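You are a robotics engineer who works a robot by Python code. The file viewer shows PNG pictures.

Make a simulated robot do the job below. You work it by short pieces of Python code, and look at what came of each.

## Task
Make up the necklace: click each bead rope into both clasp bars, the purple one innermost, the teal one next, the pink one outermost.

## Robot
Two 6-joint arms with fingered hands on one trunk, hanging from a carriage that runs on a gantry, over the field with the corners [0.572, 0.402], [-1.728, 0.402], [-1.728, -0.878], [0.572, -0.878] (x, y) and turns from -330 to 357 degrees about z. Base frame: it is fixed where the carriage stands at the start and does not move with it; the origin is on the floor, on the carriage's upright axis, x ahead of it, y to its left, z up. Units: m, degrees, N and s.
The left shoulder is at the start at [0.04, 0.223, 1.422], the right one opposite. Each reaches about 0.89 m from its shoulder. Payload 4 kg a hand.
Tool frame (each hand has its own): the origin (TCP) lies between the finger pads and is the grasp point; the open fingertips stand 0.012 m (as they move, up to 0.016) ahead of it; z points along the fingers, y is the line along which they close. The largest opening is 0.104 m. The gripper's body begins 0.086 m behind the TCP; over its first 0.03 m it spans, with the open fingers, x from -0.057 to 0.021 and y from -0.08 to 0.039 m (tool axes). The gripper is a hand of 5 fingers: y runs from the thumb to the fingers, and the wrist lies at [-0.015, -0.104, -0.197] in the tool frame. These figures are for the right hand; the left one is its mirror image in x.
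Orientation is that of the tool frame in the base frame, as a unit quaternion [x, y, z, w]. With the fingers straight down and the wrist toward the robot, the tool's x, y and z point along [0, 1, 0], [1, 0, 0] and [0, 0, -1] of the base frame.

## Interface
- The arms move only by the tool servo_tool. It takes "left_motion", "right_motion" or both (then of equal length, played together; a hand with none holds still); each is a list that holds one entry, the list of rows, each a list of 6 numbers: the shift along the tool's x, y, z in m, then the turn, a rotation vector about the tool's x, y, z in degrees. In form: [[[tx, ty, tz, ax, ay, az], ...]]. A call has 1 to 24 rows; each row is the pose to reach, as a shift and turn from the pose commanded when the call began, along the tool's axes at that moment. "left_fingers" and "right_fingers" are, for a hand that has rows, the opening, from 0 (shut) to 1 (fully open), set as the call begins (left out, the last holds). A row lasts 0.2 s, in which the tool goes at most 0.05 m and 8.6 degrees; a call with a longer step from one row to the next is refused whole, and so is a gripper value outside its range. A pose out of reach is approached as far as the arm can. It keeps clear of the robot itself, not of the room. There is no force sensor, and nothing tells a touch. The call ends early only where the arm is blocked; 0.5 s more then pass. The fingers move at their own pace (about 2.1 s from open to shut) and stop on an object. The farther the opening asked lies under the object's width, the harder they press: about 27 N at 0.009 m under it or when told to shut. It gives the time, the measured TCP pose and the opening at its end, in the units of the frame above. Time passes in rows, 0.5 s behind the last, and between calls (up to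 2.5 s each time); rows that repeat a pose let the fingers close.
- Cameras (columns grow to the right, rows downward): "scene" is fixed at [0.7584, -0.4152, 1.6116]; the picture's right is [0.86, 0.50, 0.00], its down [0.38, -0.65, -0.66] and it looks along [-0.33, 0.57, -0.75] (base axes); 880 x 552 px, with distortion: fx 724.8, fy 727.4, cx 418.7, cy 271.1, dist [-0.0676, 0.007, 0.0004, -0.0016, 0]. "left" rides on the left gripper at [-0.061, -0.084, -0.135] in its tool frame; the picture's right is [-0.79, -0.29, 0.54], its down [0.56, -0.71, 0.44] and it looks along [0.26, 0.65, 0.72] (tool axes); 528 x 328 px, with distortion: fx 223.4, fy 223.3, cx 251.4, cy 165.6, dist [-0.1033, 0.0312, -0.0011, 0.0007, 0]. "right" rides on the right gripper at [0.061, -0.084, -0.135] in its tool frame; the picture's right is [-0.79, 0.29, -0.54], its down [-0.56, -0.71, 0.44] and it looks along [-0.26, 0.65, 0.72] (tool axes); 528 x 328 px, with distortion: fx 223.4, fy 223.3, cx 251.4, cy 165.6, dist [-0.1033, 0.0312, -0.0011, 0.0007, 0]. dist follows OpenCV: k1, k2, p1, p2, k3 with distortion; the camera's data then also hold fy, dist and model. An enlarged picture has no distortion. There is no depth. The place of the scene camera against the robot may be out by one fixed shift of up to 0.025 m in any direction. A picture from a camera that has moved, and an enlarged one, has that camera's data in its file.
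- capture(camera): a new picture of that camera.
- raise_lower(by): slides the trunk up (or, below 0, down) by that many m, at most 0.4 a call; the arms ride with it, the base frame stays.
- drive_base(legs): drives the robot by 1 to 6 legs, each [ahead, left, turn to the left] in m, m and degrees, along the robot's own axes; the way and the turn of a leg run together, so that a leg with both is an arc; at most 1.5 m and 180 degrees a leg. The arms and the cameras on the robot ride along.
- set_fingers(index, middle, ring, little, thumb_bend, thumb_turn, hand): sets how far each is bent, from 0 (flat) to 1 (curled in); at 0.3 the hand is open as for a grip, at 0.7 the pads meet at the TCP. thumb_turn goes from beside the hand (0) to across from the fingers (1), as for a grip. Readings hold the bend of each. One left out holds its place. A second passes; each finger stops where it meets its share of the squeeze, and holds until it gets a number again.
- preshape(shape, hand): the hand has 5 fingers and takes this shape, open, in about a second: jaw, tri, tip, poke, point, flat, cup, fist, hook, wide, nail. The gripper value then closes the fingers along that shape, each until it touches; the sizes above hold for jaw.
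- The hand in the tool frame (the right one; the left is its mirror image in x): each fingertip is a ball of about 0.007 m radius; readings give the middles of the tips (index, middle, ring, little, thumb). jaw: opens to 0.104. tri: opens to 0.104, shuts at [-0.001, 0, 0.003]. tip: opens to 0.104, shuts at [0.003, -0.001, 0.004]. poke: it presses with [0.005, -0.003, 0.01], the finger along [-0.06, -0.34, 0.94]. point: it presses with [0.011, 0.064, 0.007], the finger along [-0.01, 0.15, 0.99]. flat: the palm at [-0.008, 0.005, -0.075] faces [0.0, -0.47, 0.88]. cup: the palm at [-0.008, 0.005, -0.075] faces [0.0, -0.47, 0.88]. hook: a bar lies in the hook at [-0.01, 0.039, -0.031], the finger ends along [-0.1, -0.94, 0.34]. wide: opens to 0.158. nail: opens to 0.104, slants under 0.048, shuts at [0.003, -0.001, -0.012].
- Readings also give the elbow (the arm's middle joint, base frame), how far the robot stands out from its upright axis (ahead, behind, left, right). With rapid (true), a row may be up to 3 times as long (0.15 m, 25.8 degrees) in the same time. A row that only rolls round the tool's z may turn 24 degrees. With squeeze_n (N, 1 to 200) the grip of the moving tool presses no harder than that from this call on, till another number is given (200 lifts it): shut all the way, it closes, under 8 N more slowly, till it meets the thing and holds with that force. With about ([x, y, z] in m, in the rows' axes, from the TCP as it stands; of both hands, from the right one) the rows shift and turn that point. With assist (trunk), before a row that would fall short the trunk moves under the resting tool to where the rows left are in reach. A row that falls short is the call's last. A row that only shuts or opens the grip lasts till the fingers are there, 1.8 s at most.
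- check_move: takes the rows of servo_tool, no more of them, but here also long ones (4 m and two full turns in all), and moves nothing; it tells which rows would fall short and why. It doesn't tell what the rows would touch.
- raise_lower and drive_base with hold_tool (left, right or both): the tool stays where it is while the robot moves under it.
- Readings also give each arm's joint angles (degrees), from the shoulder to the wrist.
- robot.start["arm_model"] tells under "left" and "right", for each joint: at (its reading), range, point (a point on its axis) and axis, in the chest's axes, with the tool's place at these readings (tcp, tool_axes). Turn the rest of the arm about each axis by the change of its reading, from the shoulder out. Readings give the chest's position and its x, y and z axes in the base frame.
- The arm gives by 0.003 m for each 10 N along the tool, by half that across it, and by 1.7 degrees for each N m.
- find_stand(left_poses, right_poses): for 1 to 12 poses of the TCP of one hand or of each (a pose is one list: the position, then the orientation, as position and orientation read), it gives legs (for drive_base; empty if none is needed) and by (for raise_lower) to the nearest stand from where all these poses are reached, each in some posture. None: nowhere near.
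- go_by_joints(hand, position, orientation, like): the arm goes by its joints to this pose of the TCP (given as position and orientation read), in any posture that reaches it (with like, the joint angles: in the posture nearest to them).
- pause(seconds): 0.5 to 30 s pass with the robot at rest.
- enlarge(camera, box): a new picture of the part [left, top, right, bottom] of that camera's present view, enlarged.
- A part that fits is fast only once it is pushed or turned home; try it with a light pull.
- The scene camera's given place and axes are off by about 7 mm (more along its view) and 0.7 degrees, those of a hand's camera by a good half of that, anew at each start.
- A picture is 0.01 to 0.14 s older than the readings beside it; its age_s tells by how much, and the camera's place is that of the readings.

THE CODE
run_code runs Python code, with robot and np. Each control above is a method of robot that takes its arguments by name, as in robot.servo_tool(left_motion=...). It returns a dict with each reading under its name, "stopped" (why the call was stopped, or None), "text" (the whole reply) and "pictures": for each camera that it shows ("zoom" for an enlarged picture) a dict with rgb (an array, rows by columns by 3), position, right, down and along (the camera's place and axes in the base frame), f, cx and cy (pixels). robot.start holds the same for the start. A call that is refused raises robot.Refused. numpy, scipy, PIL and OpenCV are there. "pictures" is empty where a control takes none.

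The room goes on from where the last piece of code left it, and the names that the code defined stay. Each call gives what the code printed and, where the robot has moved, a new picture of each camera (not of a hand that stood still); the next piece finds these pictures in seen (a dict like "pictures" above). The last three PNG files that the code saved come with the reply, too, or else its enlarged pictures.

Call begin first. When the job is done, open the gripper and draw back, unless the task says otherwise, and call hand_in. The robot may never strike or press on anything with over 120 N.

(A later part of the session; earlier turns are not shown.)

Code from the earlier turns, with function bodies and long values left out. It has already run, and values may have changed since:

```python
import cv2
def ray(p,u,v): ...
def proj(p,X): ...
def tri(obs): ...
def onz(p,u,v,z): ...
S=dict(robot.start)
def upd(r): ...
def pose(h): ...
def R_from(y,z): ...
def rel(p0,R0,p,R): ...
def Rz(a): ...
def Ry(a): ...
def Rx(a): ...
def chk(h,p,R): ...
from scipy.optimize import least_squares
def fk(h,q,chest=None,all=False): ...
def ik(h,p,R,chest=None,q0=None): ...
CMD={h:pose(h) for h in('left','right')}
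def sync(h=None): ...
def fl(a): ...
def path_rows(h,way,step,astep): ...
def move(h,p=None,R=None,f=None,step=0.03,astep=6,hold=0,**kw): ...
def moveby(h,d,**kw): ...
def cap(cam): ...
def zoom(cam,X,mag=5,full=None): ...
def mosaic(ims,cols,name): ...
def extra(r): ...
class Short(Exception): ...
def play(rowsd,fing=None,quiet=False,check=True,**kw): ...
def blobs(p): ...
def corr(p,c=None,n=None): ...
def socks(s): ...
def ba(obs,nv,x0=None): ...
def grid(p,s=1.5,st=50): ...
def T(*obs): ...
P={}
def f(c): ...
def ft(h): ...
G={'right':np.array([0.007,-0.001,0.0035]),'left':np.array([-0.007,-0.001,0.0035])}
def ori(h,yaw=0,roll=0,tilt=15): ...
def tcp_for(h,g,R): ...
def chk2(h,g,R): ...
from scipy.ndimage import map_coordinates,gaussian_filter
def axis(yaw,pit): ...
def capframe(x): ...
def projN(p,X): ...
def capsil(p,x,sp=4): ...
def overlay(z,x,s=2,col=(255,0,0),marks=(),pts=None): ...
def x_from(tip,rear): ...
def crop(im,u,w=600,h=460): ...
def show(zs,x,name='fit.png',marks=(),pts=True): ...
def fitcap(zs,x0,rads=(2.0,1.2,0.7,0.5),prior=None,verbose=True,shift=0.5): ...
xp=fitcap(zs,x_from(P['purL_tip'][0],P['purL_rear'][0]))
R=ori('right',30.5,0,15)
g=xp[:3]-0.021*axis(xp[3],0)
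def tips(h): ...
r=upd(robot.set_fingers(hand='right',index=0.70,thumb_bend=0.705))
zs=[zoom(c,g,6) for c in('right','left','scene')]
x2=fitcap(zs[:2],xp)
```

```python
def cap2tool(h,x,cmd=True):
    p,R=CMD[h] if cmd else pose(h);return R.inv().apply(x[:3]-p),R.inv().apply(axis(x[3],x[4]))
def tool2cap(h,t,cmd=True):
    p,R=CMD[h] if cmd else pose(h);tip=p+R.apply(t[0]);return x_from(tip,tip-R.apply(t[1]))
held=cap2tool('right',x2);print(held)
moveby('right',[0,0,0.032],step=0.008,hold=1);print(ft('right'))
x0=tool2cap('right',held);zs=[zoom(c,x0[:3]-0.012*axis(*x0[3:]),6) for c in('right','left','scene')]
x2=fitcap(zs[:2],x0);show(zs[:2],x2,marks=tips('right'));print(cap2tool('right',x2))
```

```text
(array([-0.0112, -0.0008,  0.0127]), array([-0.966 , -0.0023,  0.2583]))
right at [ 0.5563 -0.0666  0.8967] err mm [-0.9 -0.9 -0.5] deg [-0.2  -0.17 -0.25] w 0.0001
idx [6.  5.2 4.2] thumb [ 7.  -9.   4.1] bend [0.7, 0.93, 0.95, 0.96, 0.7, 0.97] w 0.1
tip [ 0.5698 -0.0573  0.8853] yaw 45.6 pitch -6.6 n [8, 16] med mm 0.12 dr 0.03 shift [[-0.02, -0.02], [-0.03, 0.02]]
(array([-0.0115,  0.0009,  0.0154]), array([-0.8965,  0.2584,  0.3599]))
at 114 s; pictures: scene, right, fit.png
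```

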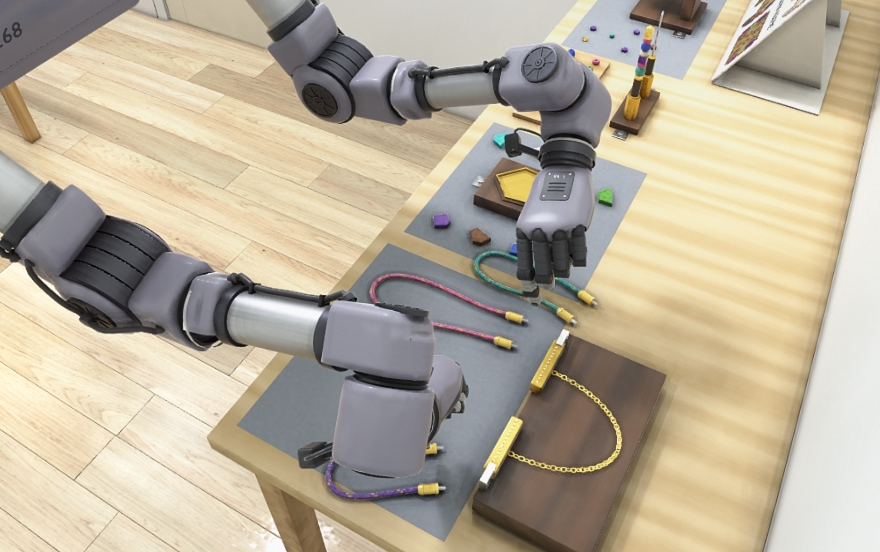

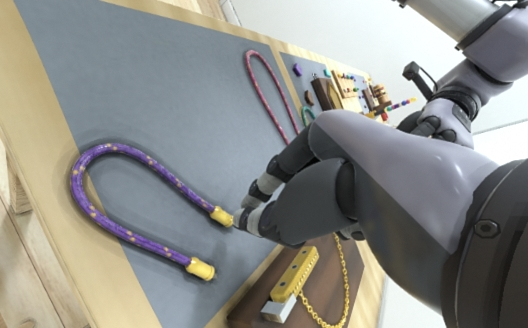

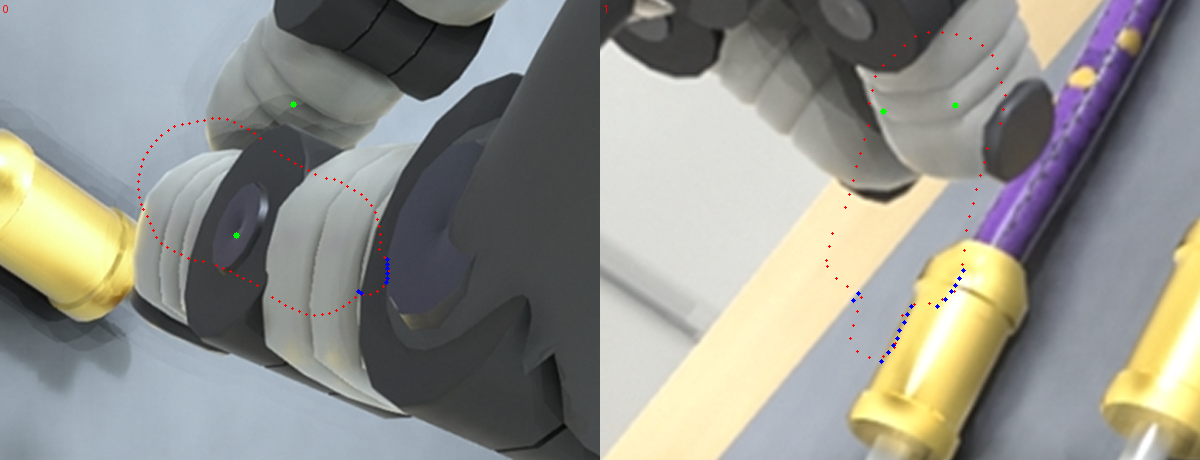

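```python
upd(robot.set_fingers(hand='right',index=0.615,thumb_bend=0.62,thumb_turn=0.945));print(ft('right'))
moveby('right',[0,0,0.01],hold=1)
zs=[zoom(c,xp[:3]-0.012*axis(*xp[3:]),6) for c in('right','left','scene')]
xq=fitcap(zs,xp,rads=(4,3,2,1.2,.7,.5));show(zs,xq)
```

```text
idx [ 6.1 18.9  7.9] thumb [  7.4 -18.9   4.3] bend [0.56, 0.93, 0.95, 0.96, 0.63, 0.96] w 23.0
right at [ 0.5578 -0.0661  0.9066] err mm [ 0.6 -0.4 -0.6] deg [-0.2  -0.17 -0.25] w 0.0336
tip [ 0.5699 -0.0558  0.8566] yaw 34.3 pitch 0.2 n [122, 81, 73] med mm 0.05 dr -0.22 shift [[0.6, 1.09], [0.78, -0.88], [-0.03, -0.07]]
at 116 s; pictures: scene, right, fit.png
```

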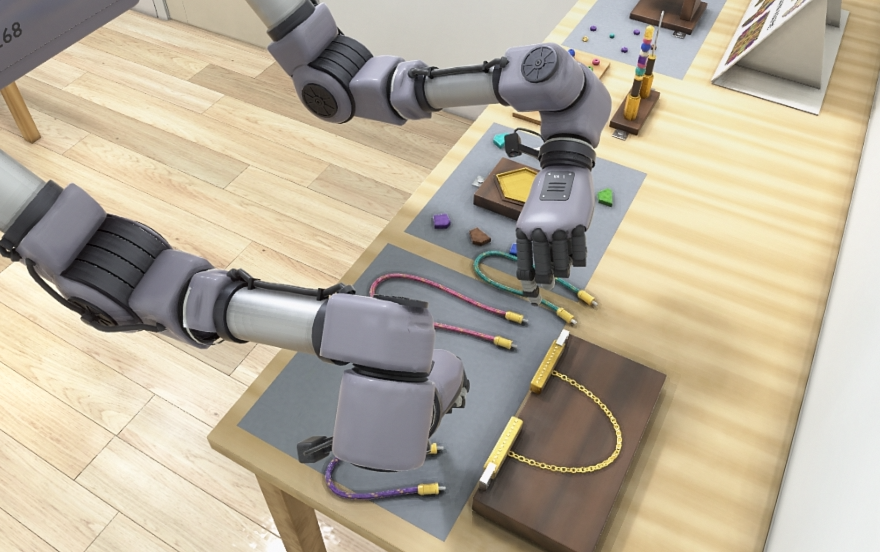

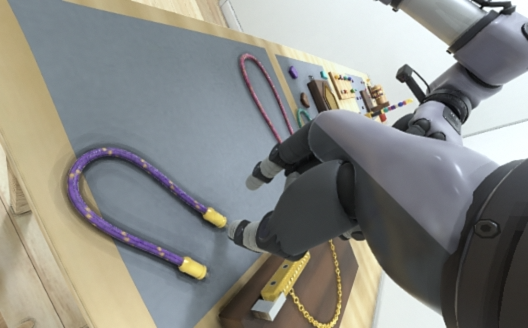

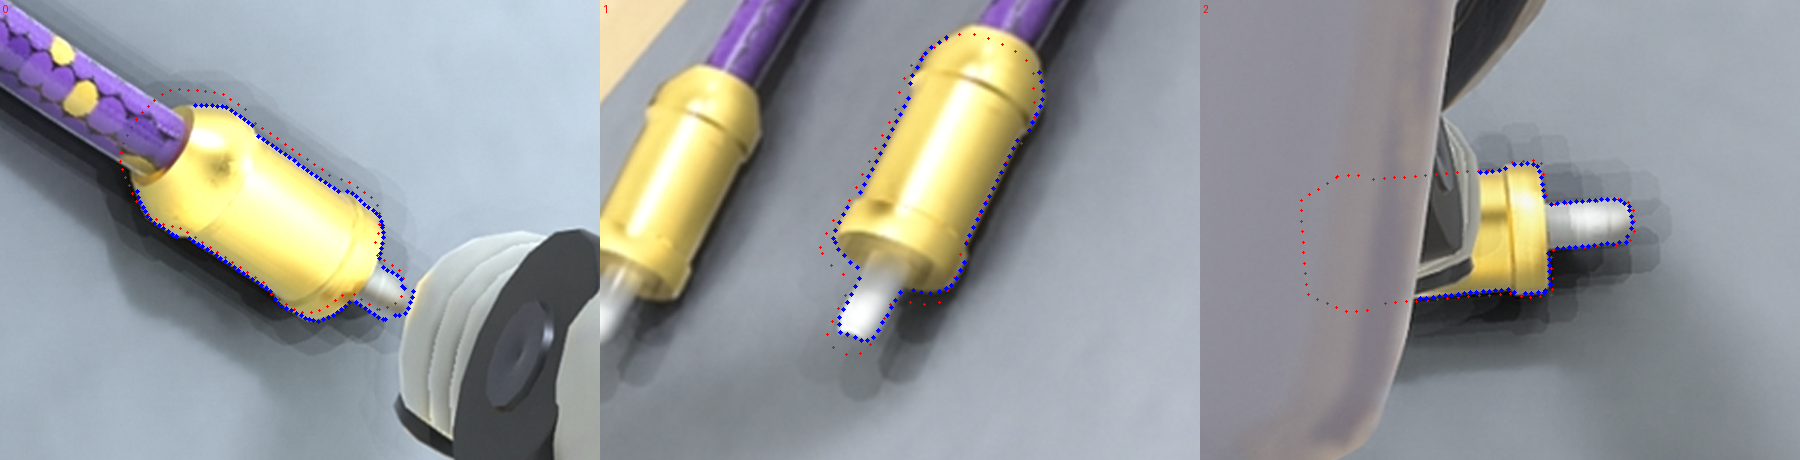

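```python
print(ft('right'))
upd(robot.preshape(shape='tip',hand='right'));move('right',f=0.22,hold=6,quiet=True,squeeze_n=6);print(ft('right'))
upd(robot.set_fingers(hand='right',index=0.615,thumb_bend=0.62,thumb_turn=0.95));print(ft('right'))
R=ori('right',34,0,15);g=xq[:3]-0.021*axis(xq[3],0);g[2]=0.862
move('right',tcp_for('right',g,R),R,step=0.01,hold=2)
def fz(h):
    r=upd(robot.enlarge(camera=h,box=[215,175,303,240] if h=='right' else [215,175,303,240]));p=dict(r['pictures']['zoom']);p['cam']=h;p['tool']=pose(h);return p
seq=[fz('right')];seql=[zoom('left',g,6)]
for i in range(6):
    moveby('right',[0,0,-0.001],hold=1,quiet=True);print(round(g[2]-0.001*(i+1),4),S['right_position'],CMD['right'][0],ft('right'))
    seq.append(fz('right'));seql.append(zoom('left',g,6))
mosaic([s['rgb'] for s in seq]+[seql[0]['rgb'],seql[-1]['rgb']],3,'seq.png')
```

```text
idx [ 8.2 29.3  8.1] thumb [  7.4 -18.9   4.3] bend [0.49, 0.93, 0.95, 0.96, 0.62, 0.96] w 33.6
idx [ 7.1 17.5  3.9] thumb [  0.1 -20.4   3. ] bend [0.62, 0.93, 0.95, 0.96, 0.61, 1.0] w 21.6
idx [ 6.7 19.4  3.8] thumb [  5.9 -19.1   2.2] bend [0.6, 0.93, 0.95, 0.96, 0.61, 0.97] w 23.9
right at [ 0.5555 -0.0653  0.8663] err mm [-1.3 -1.8 -0.9] deg [-0.06 -0.15 -0.25] w 0.0239
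0.861 [0.5562, -0.0648, 0.8664] [ 0.5568 -0.0635  0.8662] idx [ 6.7 19.4  3.8] thumb [  5.9 -19.1   2.2] bend [0.6, 0.93, 0.95, 0.96, 0.61, 0.97] w 23.9
0.86 [0.5538, -0.0647, 0.8642] [ 0.5568 -0.0635  0.8652] idx [ 6.7 19.4  3.8] thumb [  5.9 -19.1   2.2] bend [0.6, 0.93, 0.95, 0.96, 0.61, 0.97] w 23.9
0.859 [0.554, -0.0648, 0.864] [ 0.5568 -0.0635  0.8642] idx [ 6.5 20.1  5. ] thumb [  5.9 -19.1   2.2] bend [0.6, 0.93, 0.95, 0.96, 0.61, 0.97] w 24.1
0.858 [0.5541, -0.0649, 0.8639] [ 0.5568 -0.0635  0.8632] idx [ 6.5 20.1  5. ] thumb [  5.9 -19.1   2.2] bend [0.6, 0.93, 0.95, 0.96, 0.61, 0.97] w 24.1
0.857 [0.5555, -0.0651, 0.8645] [ 0.5568 -0.0635  0.8622] idx [ 6.5 20.1  5. ] thumb [  5.9 -19.1   2.2] bend [0.6, 0.93, 0.95, 0.96, 0.61, 0.97] w 24.0
0.856 [0.556, -0.0648, 0.8647] [ 0.5568 -0.0635  0.8612] idx [ 6.5 20.1  5. ] thumb [  6.6 -19.8   3.3] bend [0.6, 0.93, 0.95, 0.96, 0.62, 0.96] w 23.6
at 125 s; pictures: scene, right, seq.png
```

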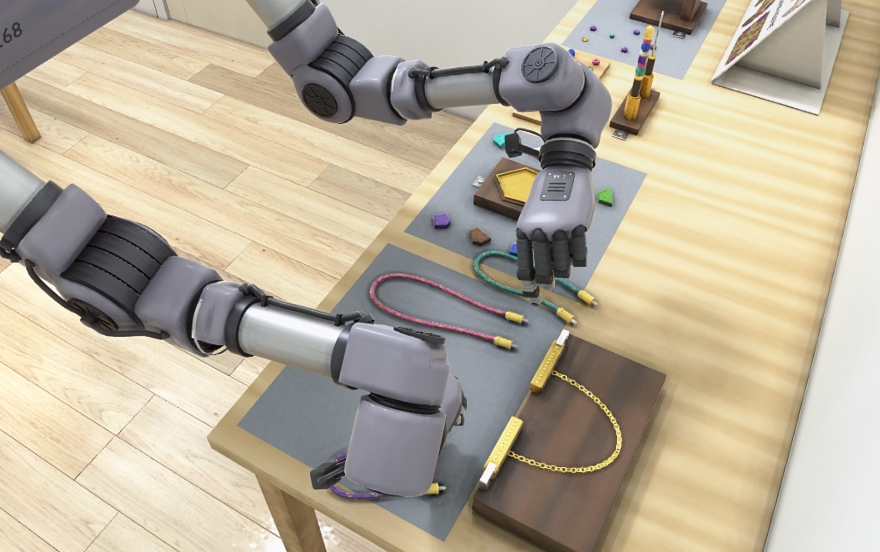

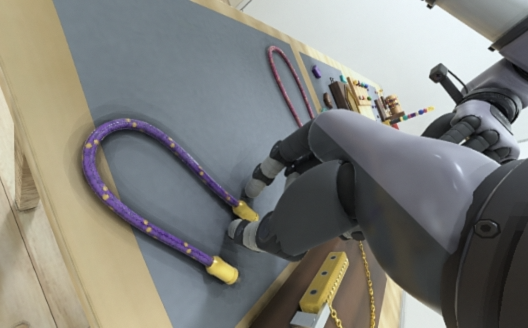

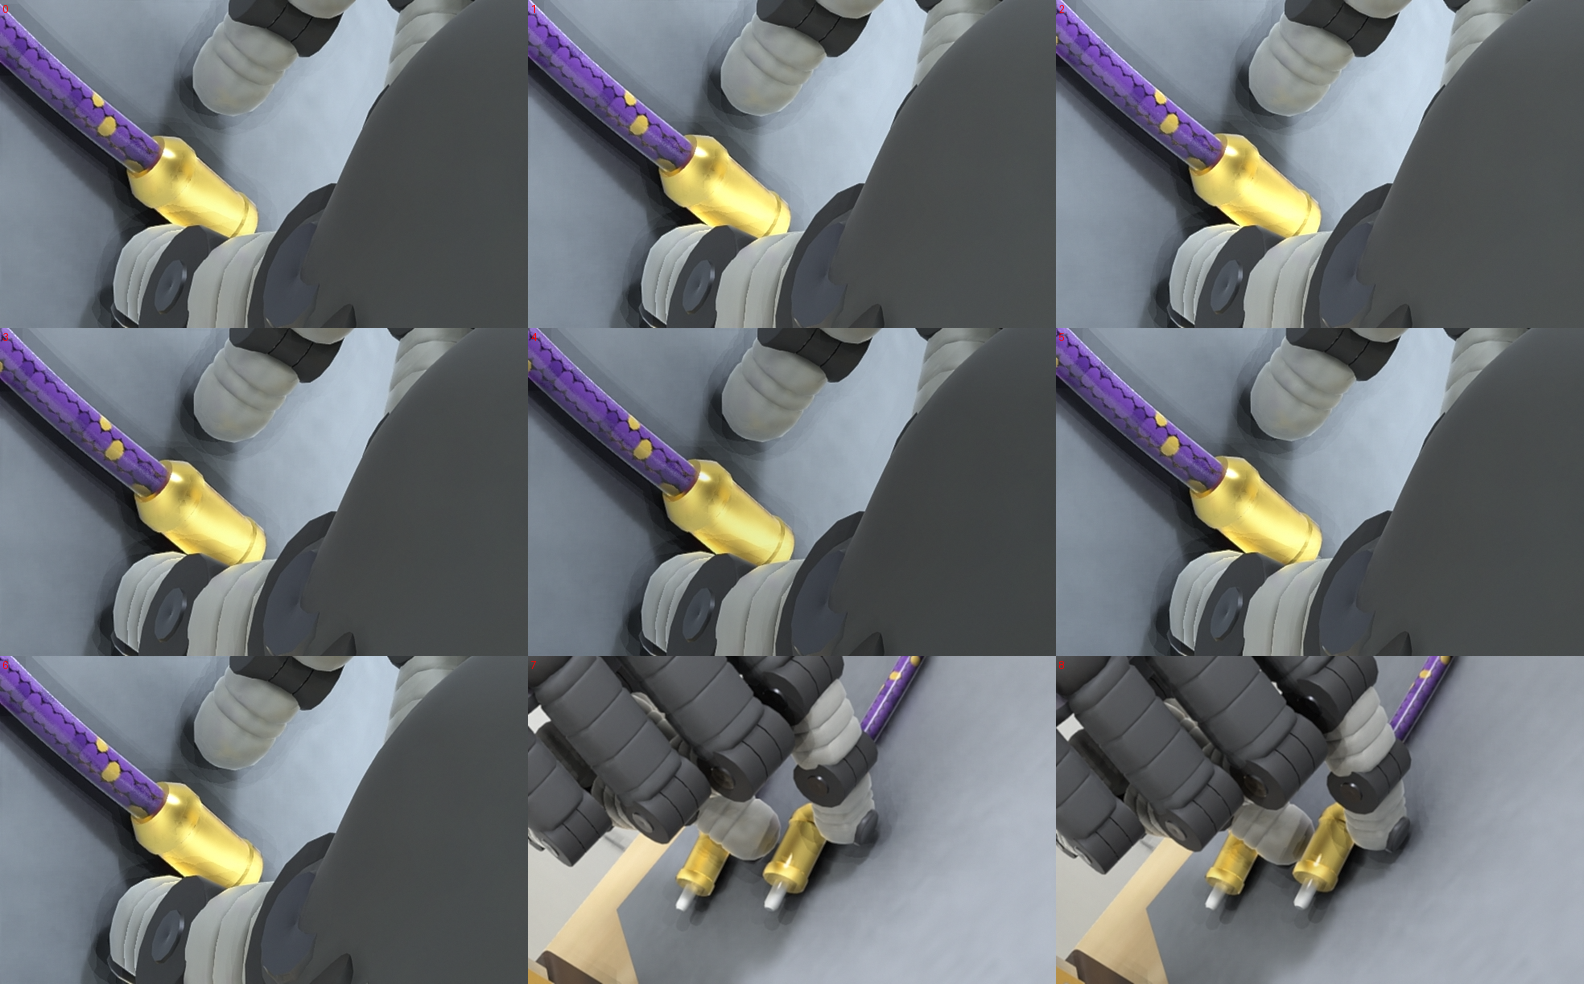

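```python
print(S['chest position'],S['right_joint angles'],np.degrees((pose('right')[1]*CMD['right'][1].inv()).as_rotvec()))
moveby('right',[0,0,0.004],hold=1)
moveby('right',0.0015*axis(xq[3],0)+[0,0.0005,-0.001],hold=1)
r=upd(robot.set_fingers(hand='right',index=0.65,thumb_bend=0.655));print(ft('right'),extra(r))
r=upd(robot.set_fingers(hand='right',index=0.69,thumb_bend=0.695));print(ft('right'),extra(r))
seq=[fz('right')];seql=[zoom('left',g,6)]
for i in range(3):
    moveby('right',[0,0,0.002],quiet=True);print(S['right_position'],ft('right'))
    seq.append(fz('right'));seql.append(zoom('left',g,6))
mosaic([s['rgb'] for s in seq]+[cv2.resize(s['rgb'][90:270,120:410],(528,328),interpolation=cv2.INTER_CUBIC) for s in seql],4,'seq.png')
```

```text
[0.0006, -0.0005, 1.3309] [36.4, -11.2, 0.0, 62.7, 31.0, -103.4, -115.5] [-0.0742 -0.1645 -0.1123]
right at [ 0.5559 -0.065   0.8649] err mm [-0.9 -1.5 -0.3] deg [ 0.01 -0.   -0.24] w 0.0248
right at [ 0.5574 -0.064   0.8658] err mm [-0.7 -1.8  1.6] deg [-0.04  0.1  -0.12] w 0.0243
idx [ 7.1 17.9  3.9] thumb [  5.5 -12.6   3. ] bend [0.61, 0.93, 0.95, 0.96, 0.63, 0.97] w 16.3 []
idx [ 7.1 15.8  4.1] thumb [  6.9 -10.8   2.9] bend [0.63, 0.93, 0.95, 0.96, 0.67, 0.97] w 11.7 []
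[0.5562, -0.062, 0.8656] idx [ 6.9 15.5  4. ] thumb [ 5.2 -8.8  4.5] bend [0.64, 0.93, 0.95, 0.96, 0.7, 0.99] w 9.6
[0.5574, -0.0633, 0.8678] idx [ 6.9 15.5  4. ] thumb [  5.6 -10.7   3.6] bend [0.64, 0.93, 0.95, 0.96, 0.69, 0.98] w 11.0
[0.5566, -0.0622, 0.8696] idx [ 6.9 15.5  4. ] thumb [  5.6 -10.7   3.6] bend [0.64, 0.93, 0.95, 0.96, 0.69, 0.98] w 11.0
at 131 s; pictures: scene, right
```

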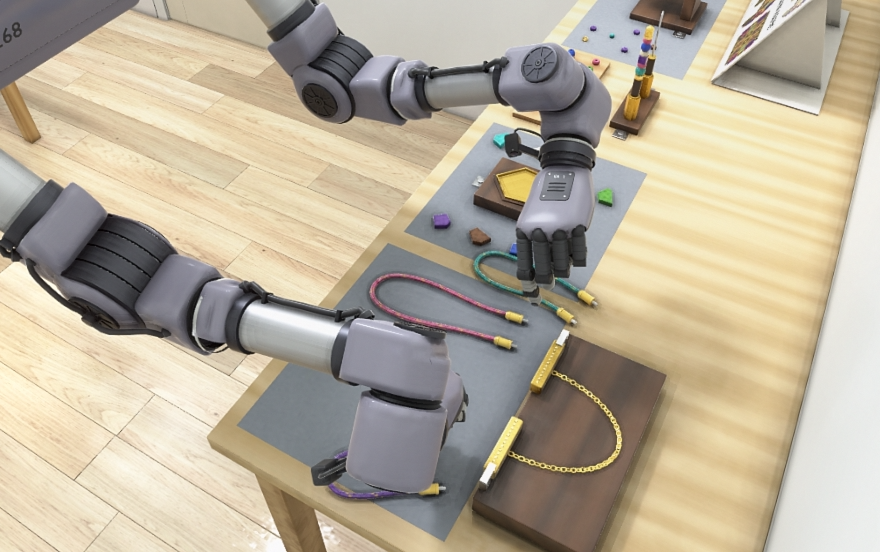

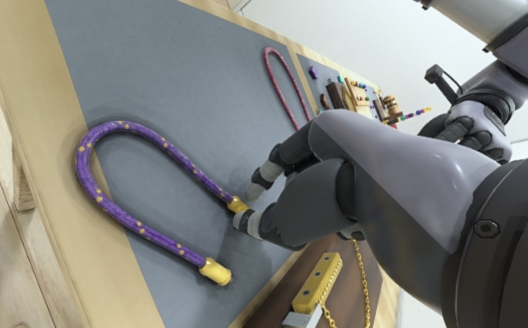

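View /workdir/runs/start0/seq.png

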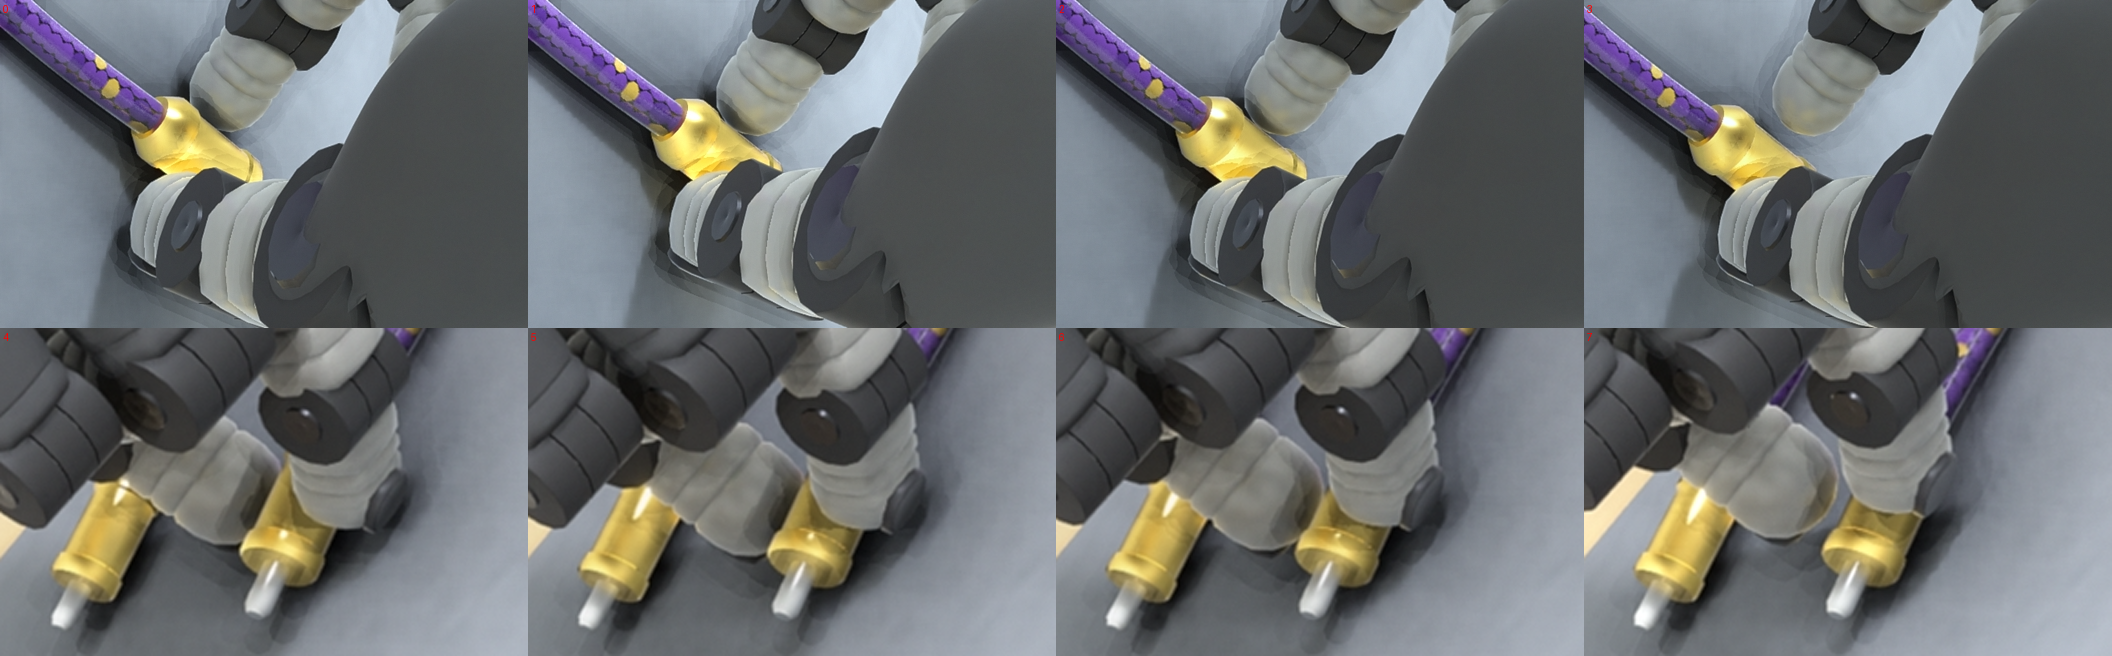

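```python
upd(robot.set_fingers(hand='right',index=0.615,thumb_bend=0.62,thumb_turn=0.95));print(ft('right'))
zs=[zoom(c,xq[:3]-0.012*axis(*xq[3:]),6) for c in('right','left')]
xq=fitcap(zs,xq,rads=(4,3,2,1.2,.7,.5))
R=ori('right',np.degrees(xq[3]),0,8);g=xq[:3]-0.020*axis(xq[3],0)+[0.001,0.0012,0];g[2]=0.8598
move('right',tcp_for('right',g,R),R,step=0.003,hold=2,squeeze_n=10);print(ft('right'),tips('right'))
r=upd(robot.set_fingers(hand='right',index=0.69,thumb_bend=0.695));print(ft('right'),extra(r))
seq=[fz('right')];seql=[zoom('left',g,6)]
for i in range(2):
    moveby('right',[0,0,0.003],quiet=True);print(S['right_position'],ft('right'))
    seq.append(fz('right'));seql.append(zoom('left',g,6))
mosaic([s['rgb'] for s in seq]+[cv2.resize(s['rgb'][90:270,120:410],(528,328),interpolation=cv2.INTER_CUBIC) for s in seql],3,'seq.png')
```

```text
idx [ 6.8 18.9  4.6] thumb [  6.7 -19.    2.7] bend [0.61, 0.93, 0.95, 0.96, 0.62, 0.96] w 22.3
tip [ 0.5691 -0.0499  0.8563] yaw 30.8 pitch 0.4 n [49, 32] med mm 0.11 dr -0.05 shift [[0.08, 0.07], [0.1, -0.04]]
right at [ 0.5562 -0.0542  0.8635] err mm [-1.8  0.6 -0.7] deg [ 0.07 -0.07  0.01] w 0.0231
idx [ 7.5 20.1  4.2] thumb [  6.7 -19.    2.7] bend [0.6, 0.93, 0.95, 0.96, 0.61, 0.96] w 23.1 (array([ 0.54  , -0.0404,  0.8583]), array([ 0.5606, -0.0737,  0.8599]))
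idx [ 7.  13.2  4.8] thumb [  9.  -10.3   3.3] bend [0.64, 0.93, 0.95, 0.96, 0.68, 0.95] w 8.7 []
[0.5567, -0.0558, 0.8665] idx [ 5.8 11.6  5.6] thumb [  5.1 -10.4   3. ] bend [0.64, 0.93, 0.95, 0.96, 0.69, 0.99] w 6.8
[0.5575, -0.0547, 0.8689] idx [5.4 9.3 4.5] thumb [ 7.9 -9.   3.1] bend [0.66, 0.93, 0.95, 0.96, 0.68, 0.96] w 4.7
at 136 s; pictures: scene, right, seq.png
```

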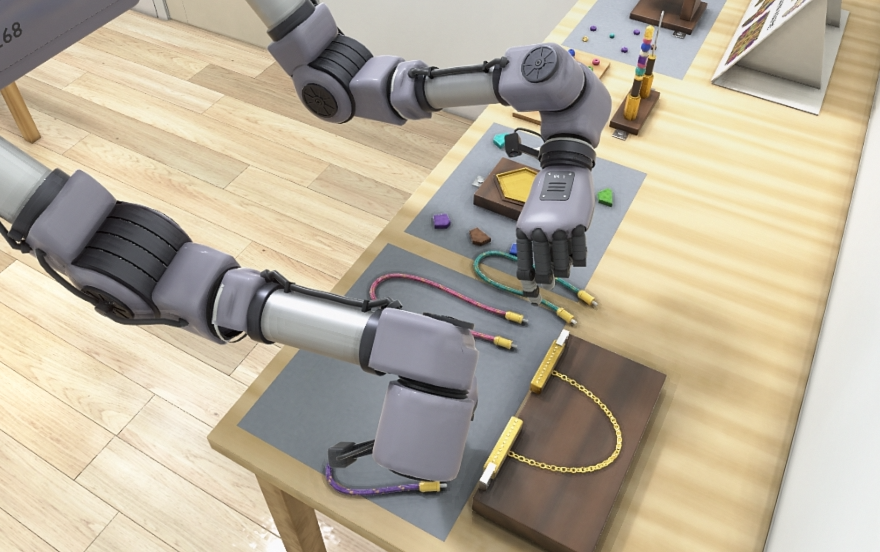

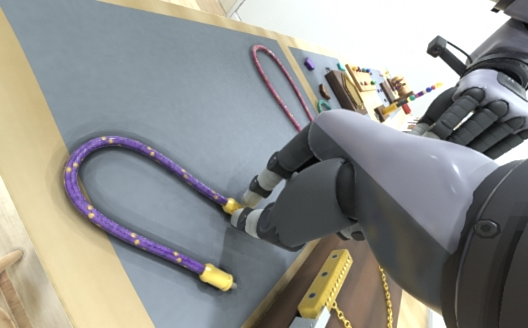

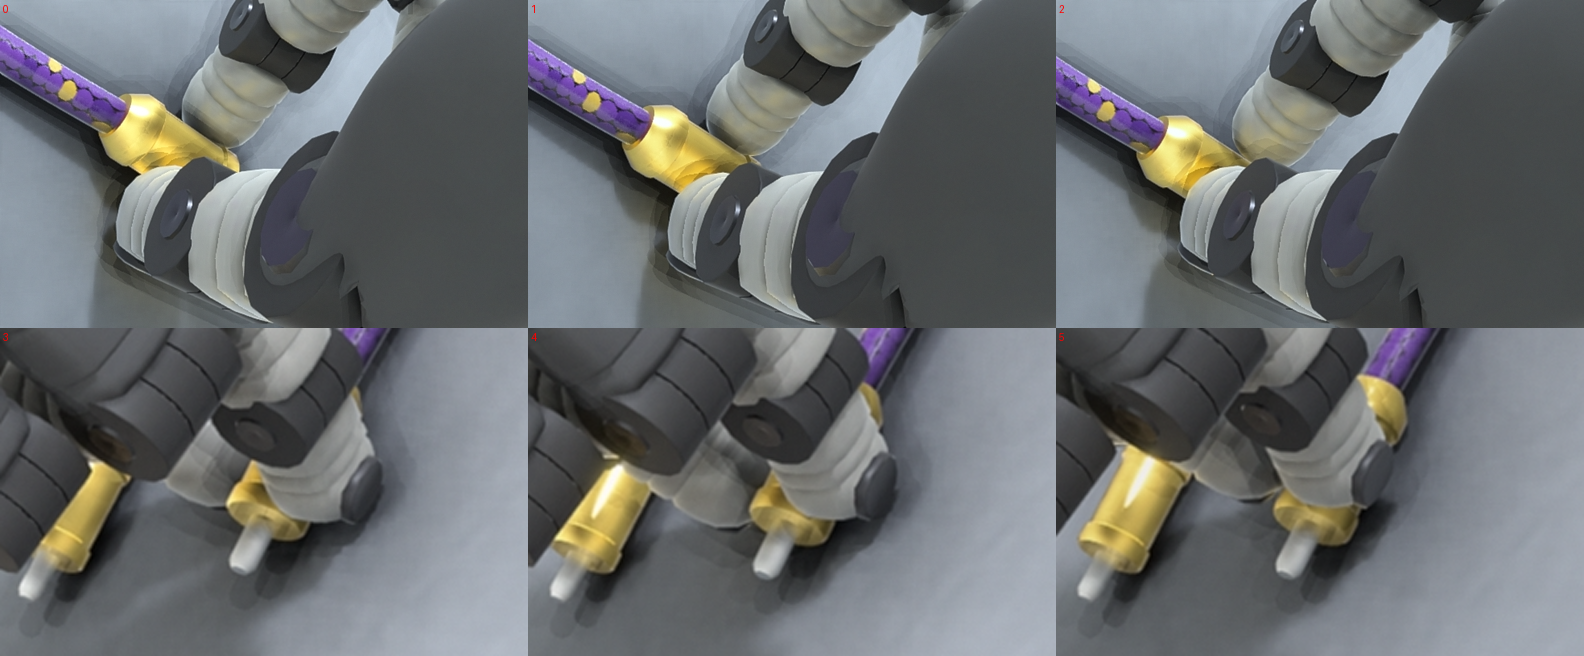

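```python
upd(robot.set_fingers(hand='right',index=0.62,thumb_bend=0.62,thumb_turn=0.95))
moveby('right',[0,0,0.03],quiet=True)
upd(robot.preshape(shape='nail',hand='right'));move('right',f=0.21,hold=8,quiet=True,squeeze_n=5);print(ft('right'))
zs=[zoom(c,xq[:3]-0.012*axis(*xq[3:]),6) for c in('right','left')]
xq=fitcap(zs,xq,rads=(4,3,2,1.2,.7,.5));show(zs,xq)
G['right']=np.array([0.004,-0.0007,-0.0128]);G['left']=G['right']*[-1,1,1]
R=ori('right',np.degrees(xq[3]),0,0);g=xq[:3]-0.020*axis(xq[3],0);g[2]=0.875
print(chk2('right',g,R),chk2('right',g-[0,0,0.018],R))
```

```text
idx [  7.5  17.1 -12.3] thumb [  1.2 -19.1 -12.1] bend [0.72, 0.93, 0.95, 0.96, 0.5, 1.0] w 22.4
tip [ 0.5657 -0.0484  0.8534] yaw 36.1 pitch -5.5 n [69, 48] med mm 0.09 dr -0.20 shift [[-0.45, -0.46], [-0.57, 0.36]]
('every row is in reach', (array([  50.4,  -13.4,    0. ,   35.7,   25.3, -102.3, -112.5]), 0.0)) ('every row is in reach', (array([  53.8,  -13. ,    0. ,   25.6,   25.8,  -96.2, -115.4]), 0.0))
at 143 s; pictures: scene, right, fit.png
```

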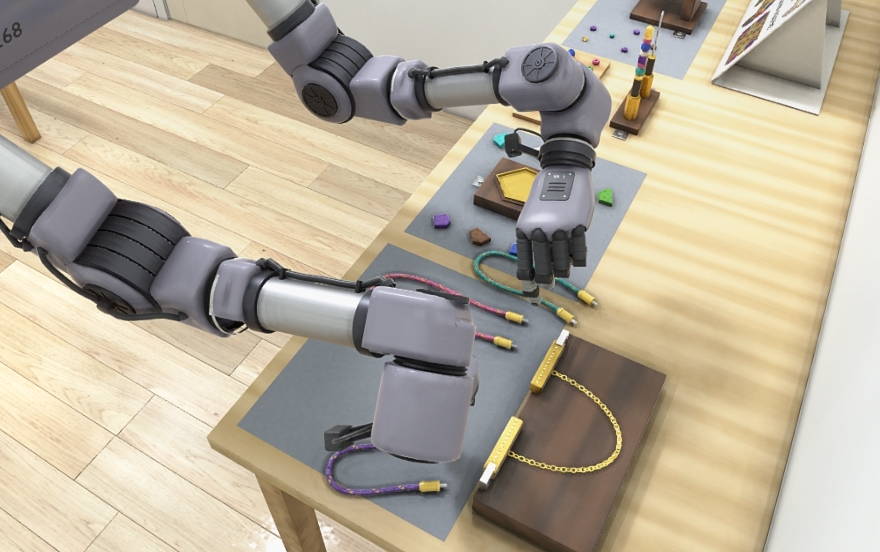

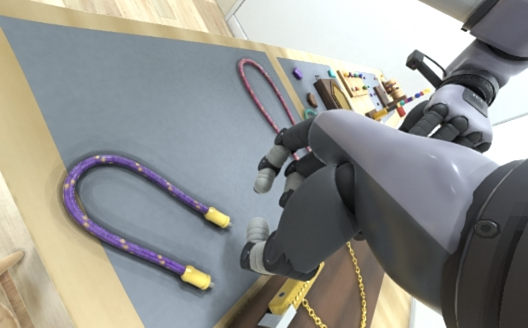

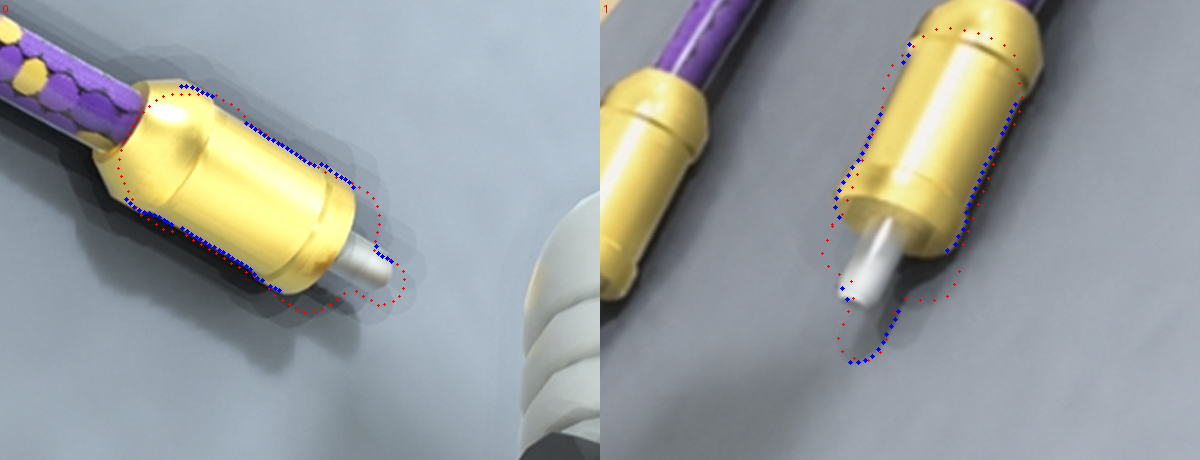

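```python
def fitbest(zs,x0,prior=None,offs=(-.006,-.003,0,.003),lat=(0,),shift=0.6):
    best=None
    for d in offs:
      for l in lat:
        x1=np.array(x0,float);M=capframe(x1);x1[:3]+=d*M[:,0]+l*M[:,1]
        try: x=fitcap(zs,x1,rads=(3,2,1.2,.7,.5),prior=prior,verbose=False,shift=shift)
        except Exception as e: continue
        n=sum(len(p) for p in fitcap.pts)
        if best is None or n>best[0]: best=(n,x)
    return fitcap(zs,best[1],rads=(2,1.2,.7,.5),prior=prior,shift=shift)
def fit_table(zs,x0,**k):
    x0=np.array(x0);x0[2]=0.856;x0[4]=0
    return fitbest(zs,x0,prior=[.01,.01,.0005,.5,.005],**k)
xq=fit_table(zs,xq);show(zs,xq)
R=ori('right',np.degrees(xq[3]),0,0);g=xq[:3]-0.020*axis(xq[3],0)+[0.001,0.001,0];g[2]=0.88
move('right',tcp_for('right',g,R),R,hold=1)
g[2]=0.863
move('right',tcp_for('right',g,R),R,step=0.005,hold=1);print(ft('right'),tips('right'),g)
seq=[fz('right'),zoom('left',g,6)]
mosaic([s['rgb'] for s in seq],2,'seq.png')
```

```text
tip [ 0.563  -0.0505  0.8558] yaw 35.0 pitch 0.0 n [129, 84] med mm 0.04 dr -0.22 shift [[0.22, 0.55], [0.25, -0.45]]
right at [ 0.5488 -0.0585  0.8671] err mm [-1.7 -0.4 -0.1] deg [0.22 0.07 0.2 ] w 0.0224
right at [ 0.5502 -0.0575  0.8507] err mm [-0.3  0.6  0.5] deg [0.22 0.07 0.05] w 0.0224
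idx [  7.5  17.1 -12.3] thumb [  1.2 -19.1 -12.1] bend [0.72, 0.93, 0.95, 0.96, 0.5, 1.0] w 22.4 (array([ 0.5343, -0.0478,  0.8631]), array([ 0.5602, -0.0739,  0.8627])) [ 0.5476 -0.061   0.863 ]
at 145 s; pictures: scene, right, fit.png, seq.png
```

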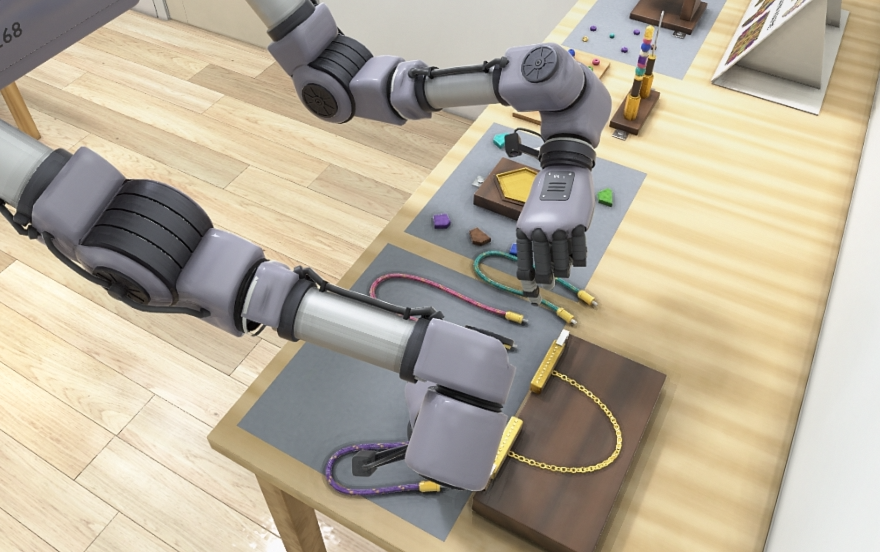

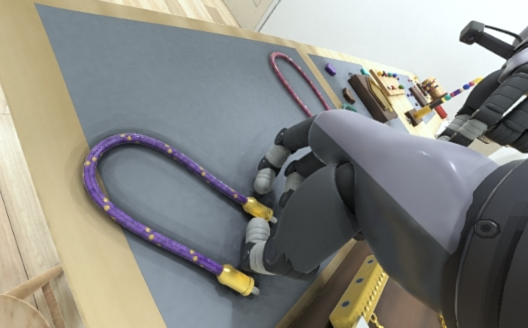

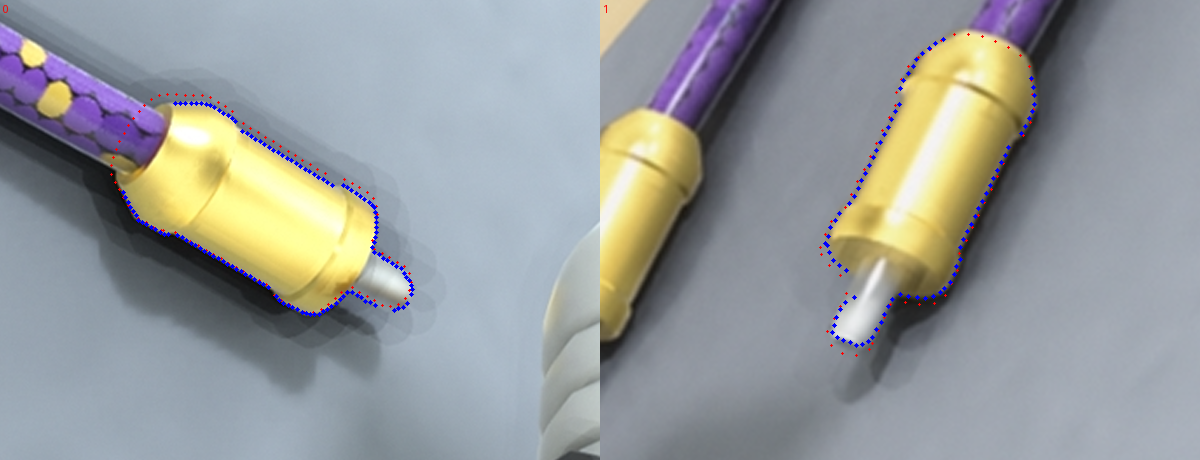

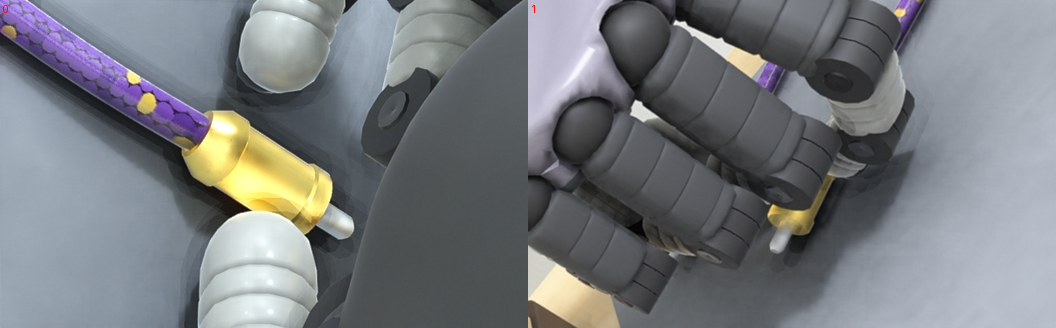

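```python
for i in range(3):
    moveby('right',[0,0,-0.002],quiet=False,hold=1)
print(ft('right'),tips('right'))
seq=[fz('right')]
move('right',f=0,hold=2,squeeze_n=5);print(ft('right'))
seq.append(fz('right'))
moveby('right',[0,0,0.016],step=0.008);print(ft('right'))
seq.append(fz('right'));seq.append(zoom('left',g+[0,0,0.01],6))
mosaic([s['rgb'] for s in seq],2,'seq.png')
```

```text
right at [ 0.5478 -0.059   0.8484] err mm [-2.7 -0.9  0.2] deg [0.22 0.07 0.2 ] w 0.0224
right at [ 0.5498 -0.058   0.8449] err mm [-0.7  0.1 -1.3] deg [0.22 0.07 0.05] w 0.0224
right at [ 0.5488 -0.0597  0.8445] err mm [-1.7 -1.6  0.3] deg [0.22 0.07 0.2 ] w 0.0224
idx [  7.5  17.1 -12.3] thumb [  1.4 -17.9 -12.3] bend [0.72, 0.93, 0.95, 0.96, 0.5, 1.0] w 22.4 (array([ 0.5328, -0.0501,  0.8569]), array([ 0.558 , -0.0752,  0.8567]))
right at [ 0.5487 -0.0592  0.8442] err mm [-1.8 -1.1  0. ] deg [0.22 0.07 0.2 ] w 0.01
idx [  7.    8.9 -13.2] thumb [  1.5 -13.7 -13.2] bend [0.75, 0.94, 0.96, 0.97, 0.5, 1.0] w 10.0
right at [ 0.5482 -0.0586  0.8598] err mm [-2.3 -0.5 -0.4] deg [0.22 0.07 0.2 ] w 0.0073
idx [  7.2   8.1 -12.1] thumb [  0.1 -12.9 -14.1] bend [0.75, 1.0, 1.0, 1.0, 0.5, 1.0] w 7.3
at 149 s; pictures: scene, right, seq.png
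```

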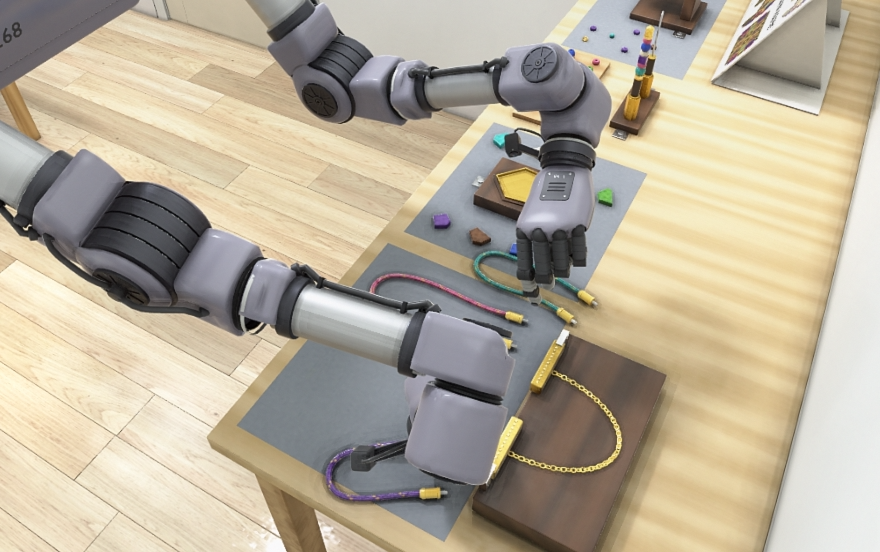

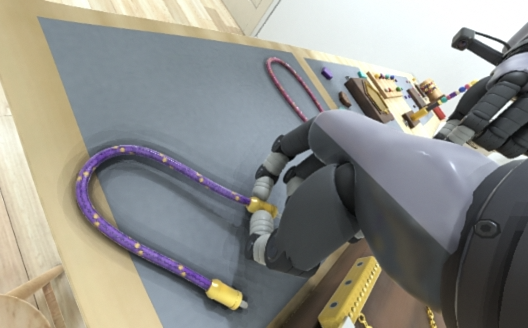

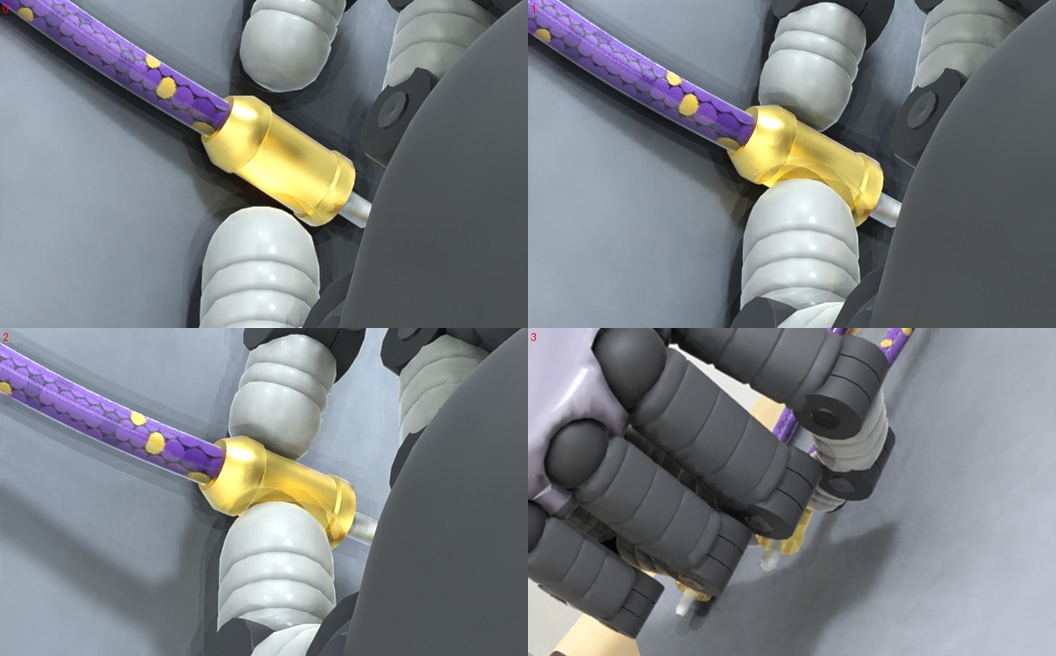

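```python
a=fz('right')
upd(robot.pause(seconds=4));print(ft('right'))
b=fz('right')
x0=xq.copy();x0[2]+=0.015;x0[3]+=np.radians(15)
c0=x0[:3]-0.02*axis(x0[3],0);c0=np.mean(tips('right'),0)-[0,0,0.002];x0[:3]=c0+0.02*axis(x0[3],0)
zs=[zoom(c,c0,6) for c in('right','left')]
xh=fitbest(zs,x0,lat=(-.002,0,.002));show(zs,xh,marks=tips('right'));print(cap2tool('right',xh,False))
mosaic([a['rgb'],b['rgb']],2,'seq.png')
```

```text
idx [  7.2   8.1 -12.1] thumb [  0.1 -12.9 -14.1] bend [0.75, 1.0, 1.0, 1.0, 0.5, 1.0] w 7.3
tip [ 0.5606 -0.0476  0.8713] yaw 44.2 pitch 1.4 n [115, 42] med mm 0.04 dr -0.17 shift [[-0.1, 0.08], [-0.28, -0.27]]
(array([-0.0165,  0.002 , -0.0115]), array([-0.9871,  0.1587, -0.0223]))
at 153 s; pictures: scene, fit.png, seq.png
```

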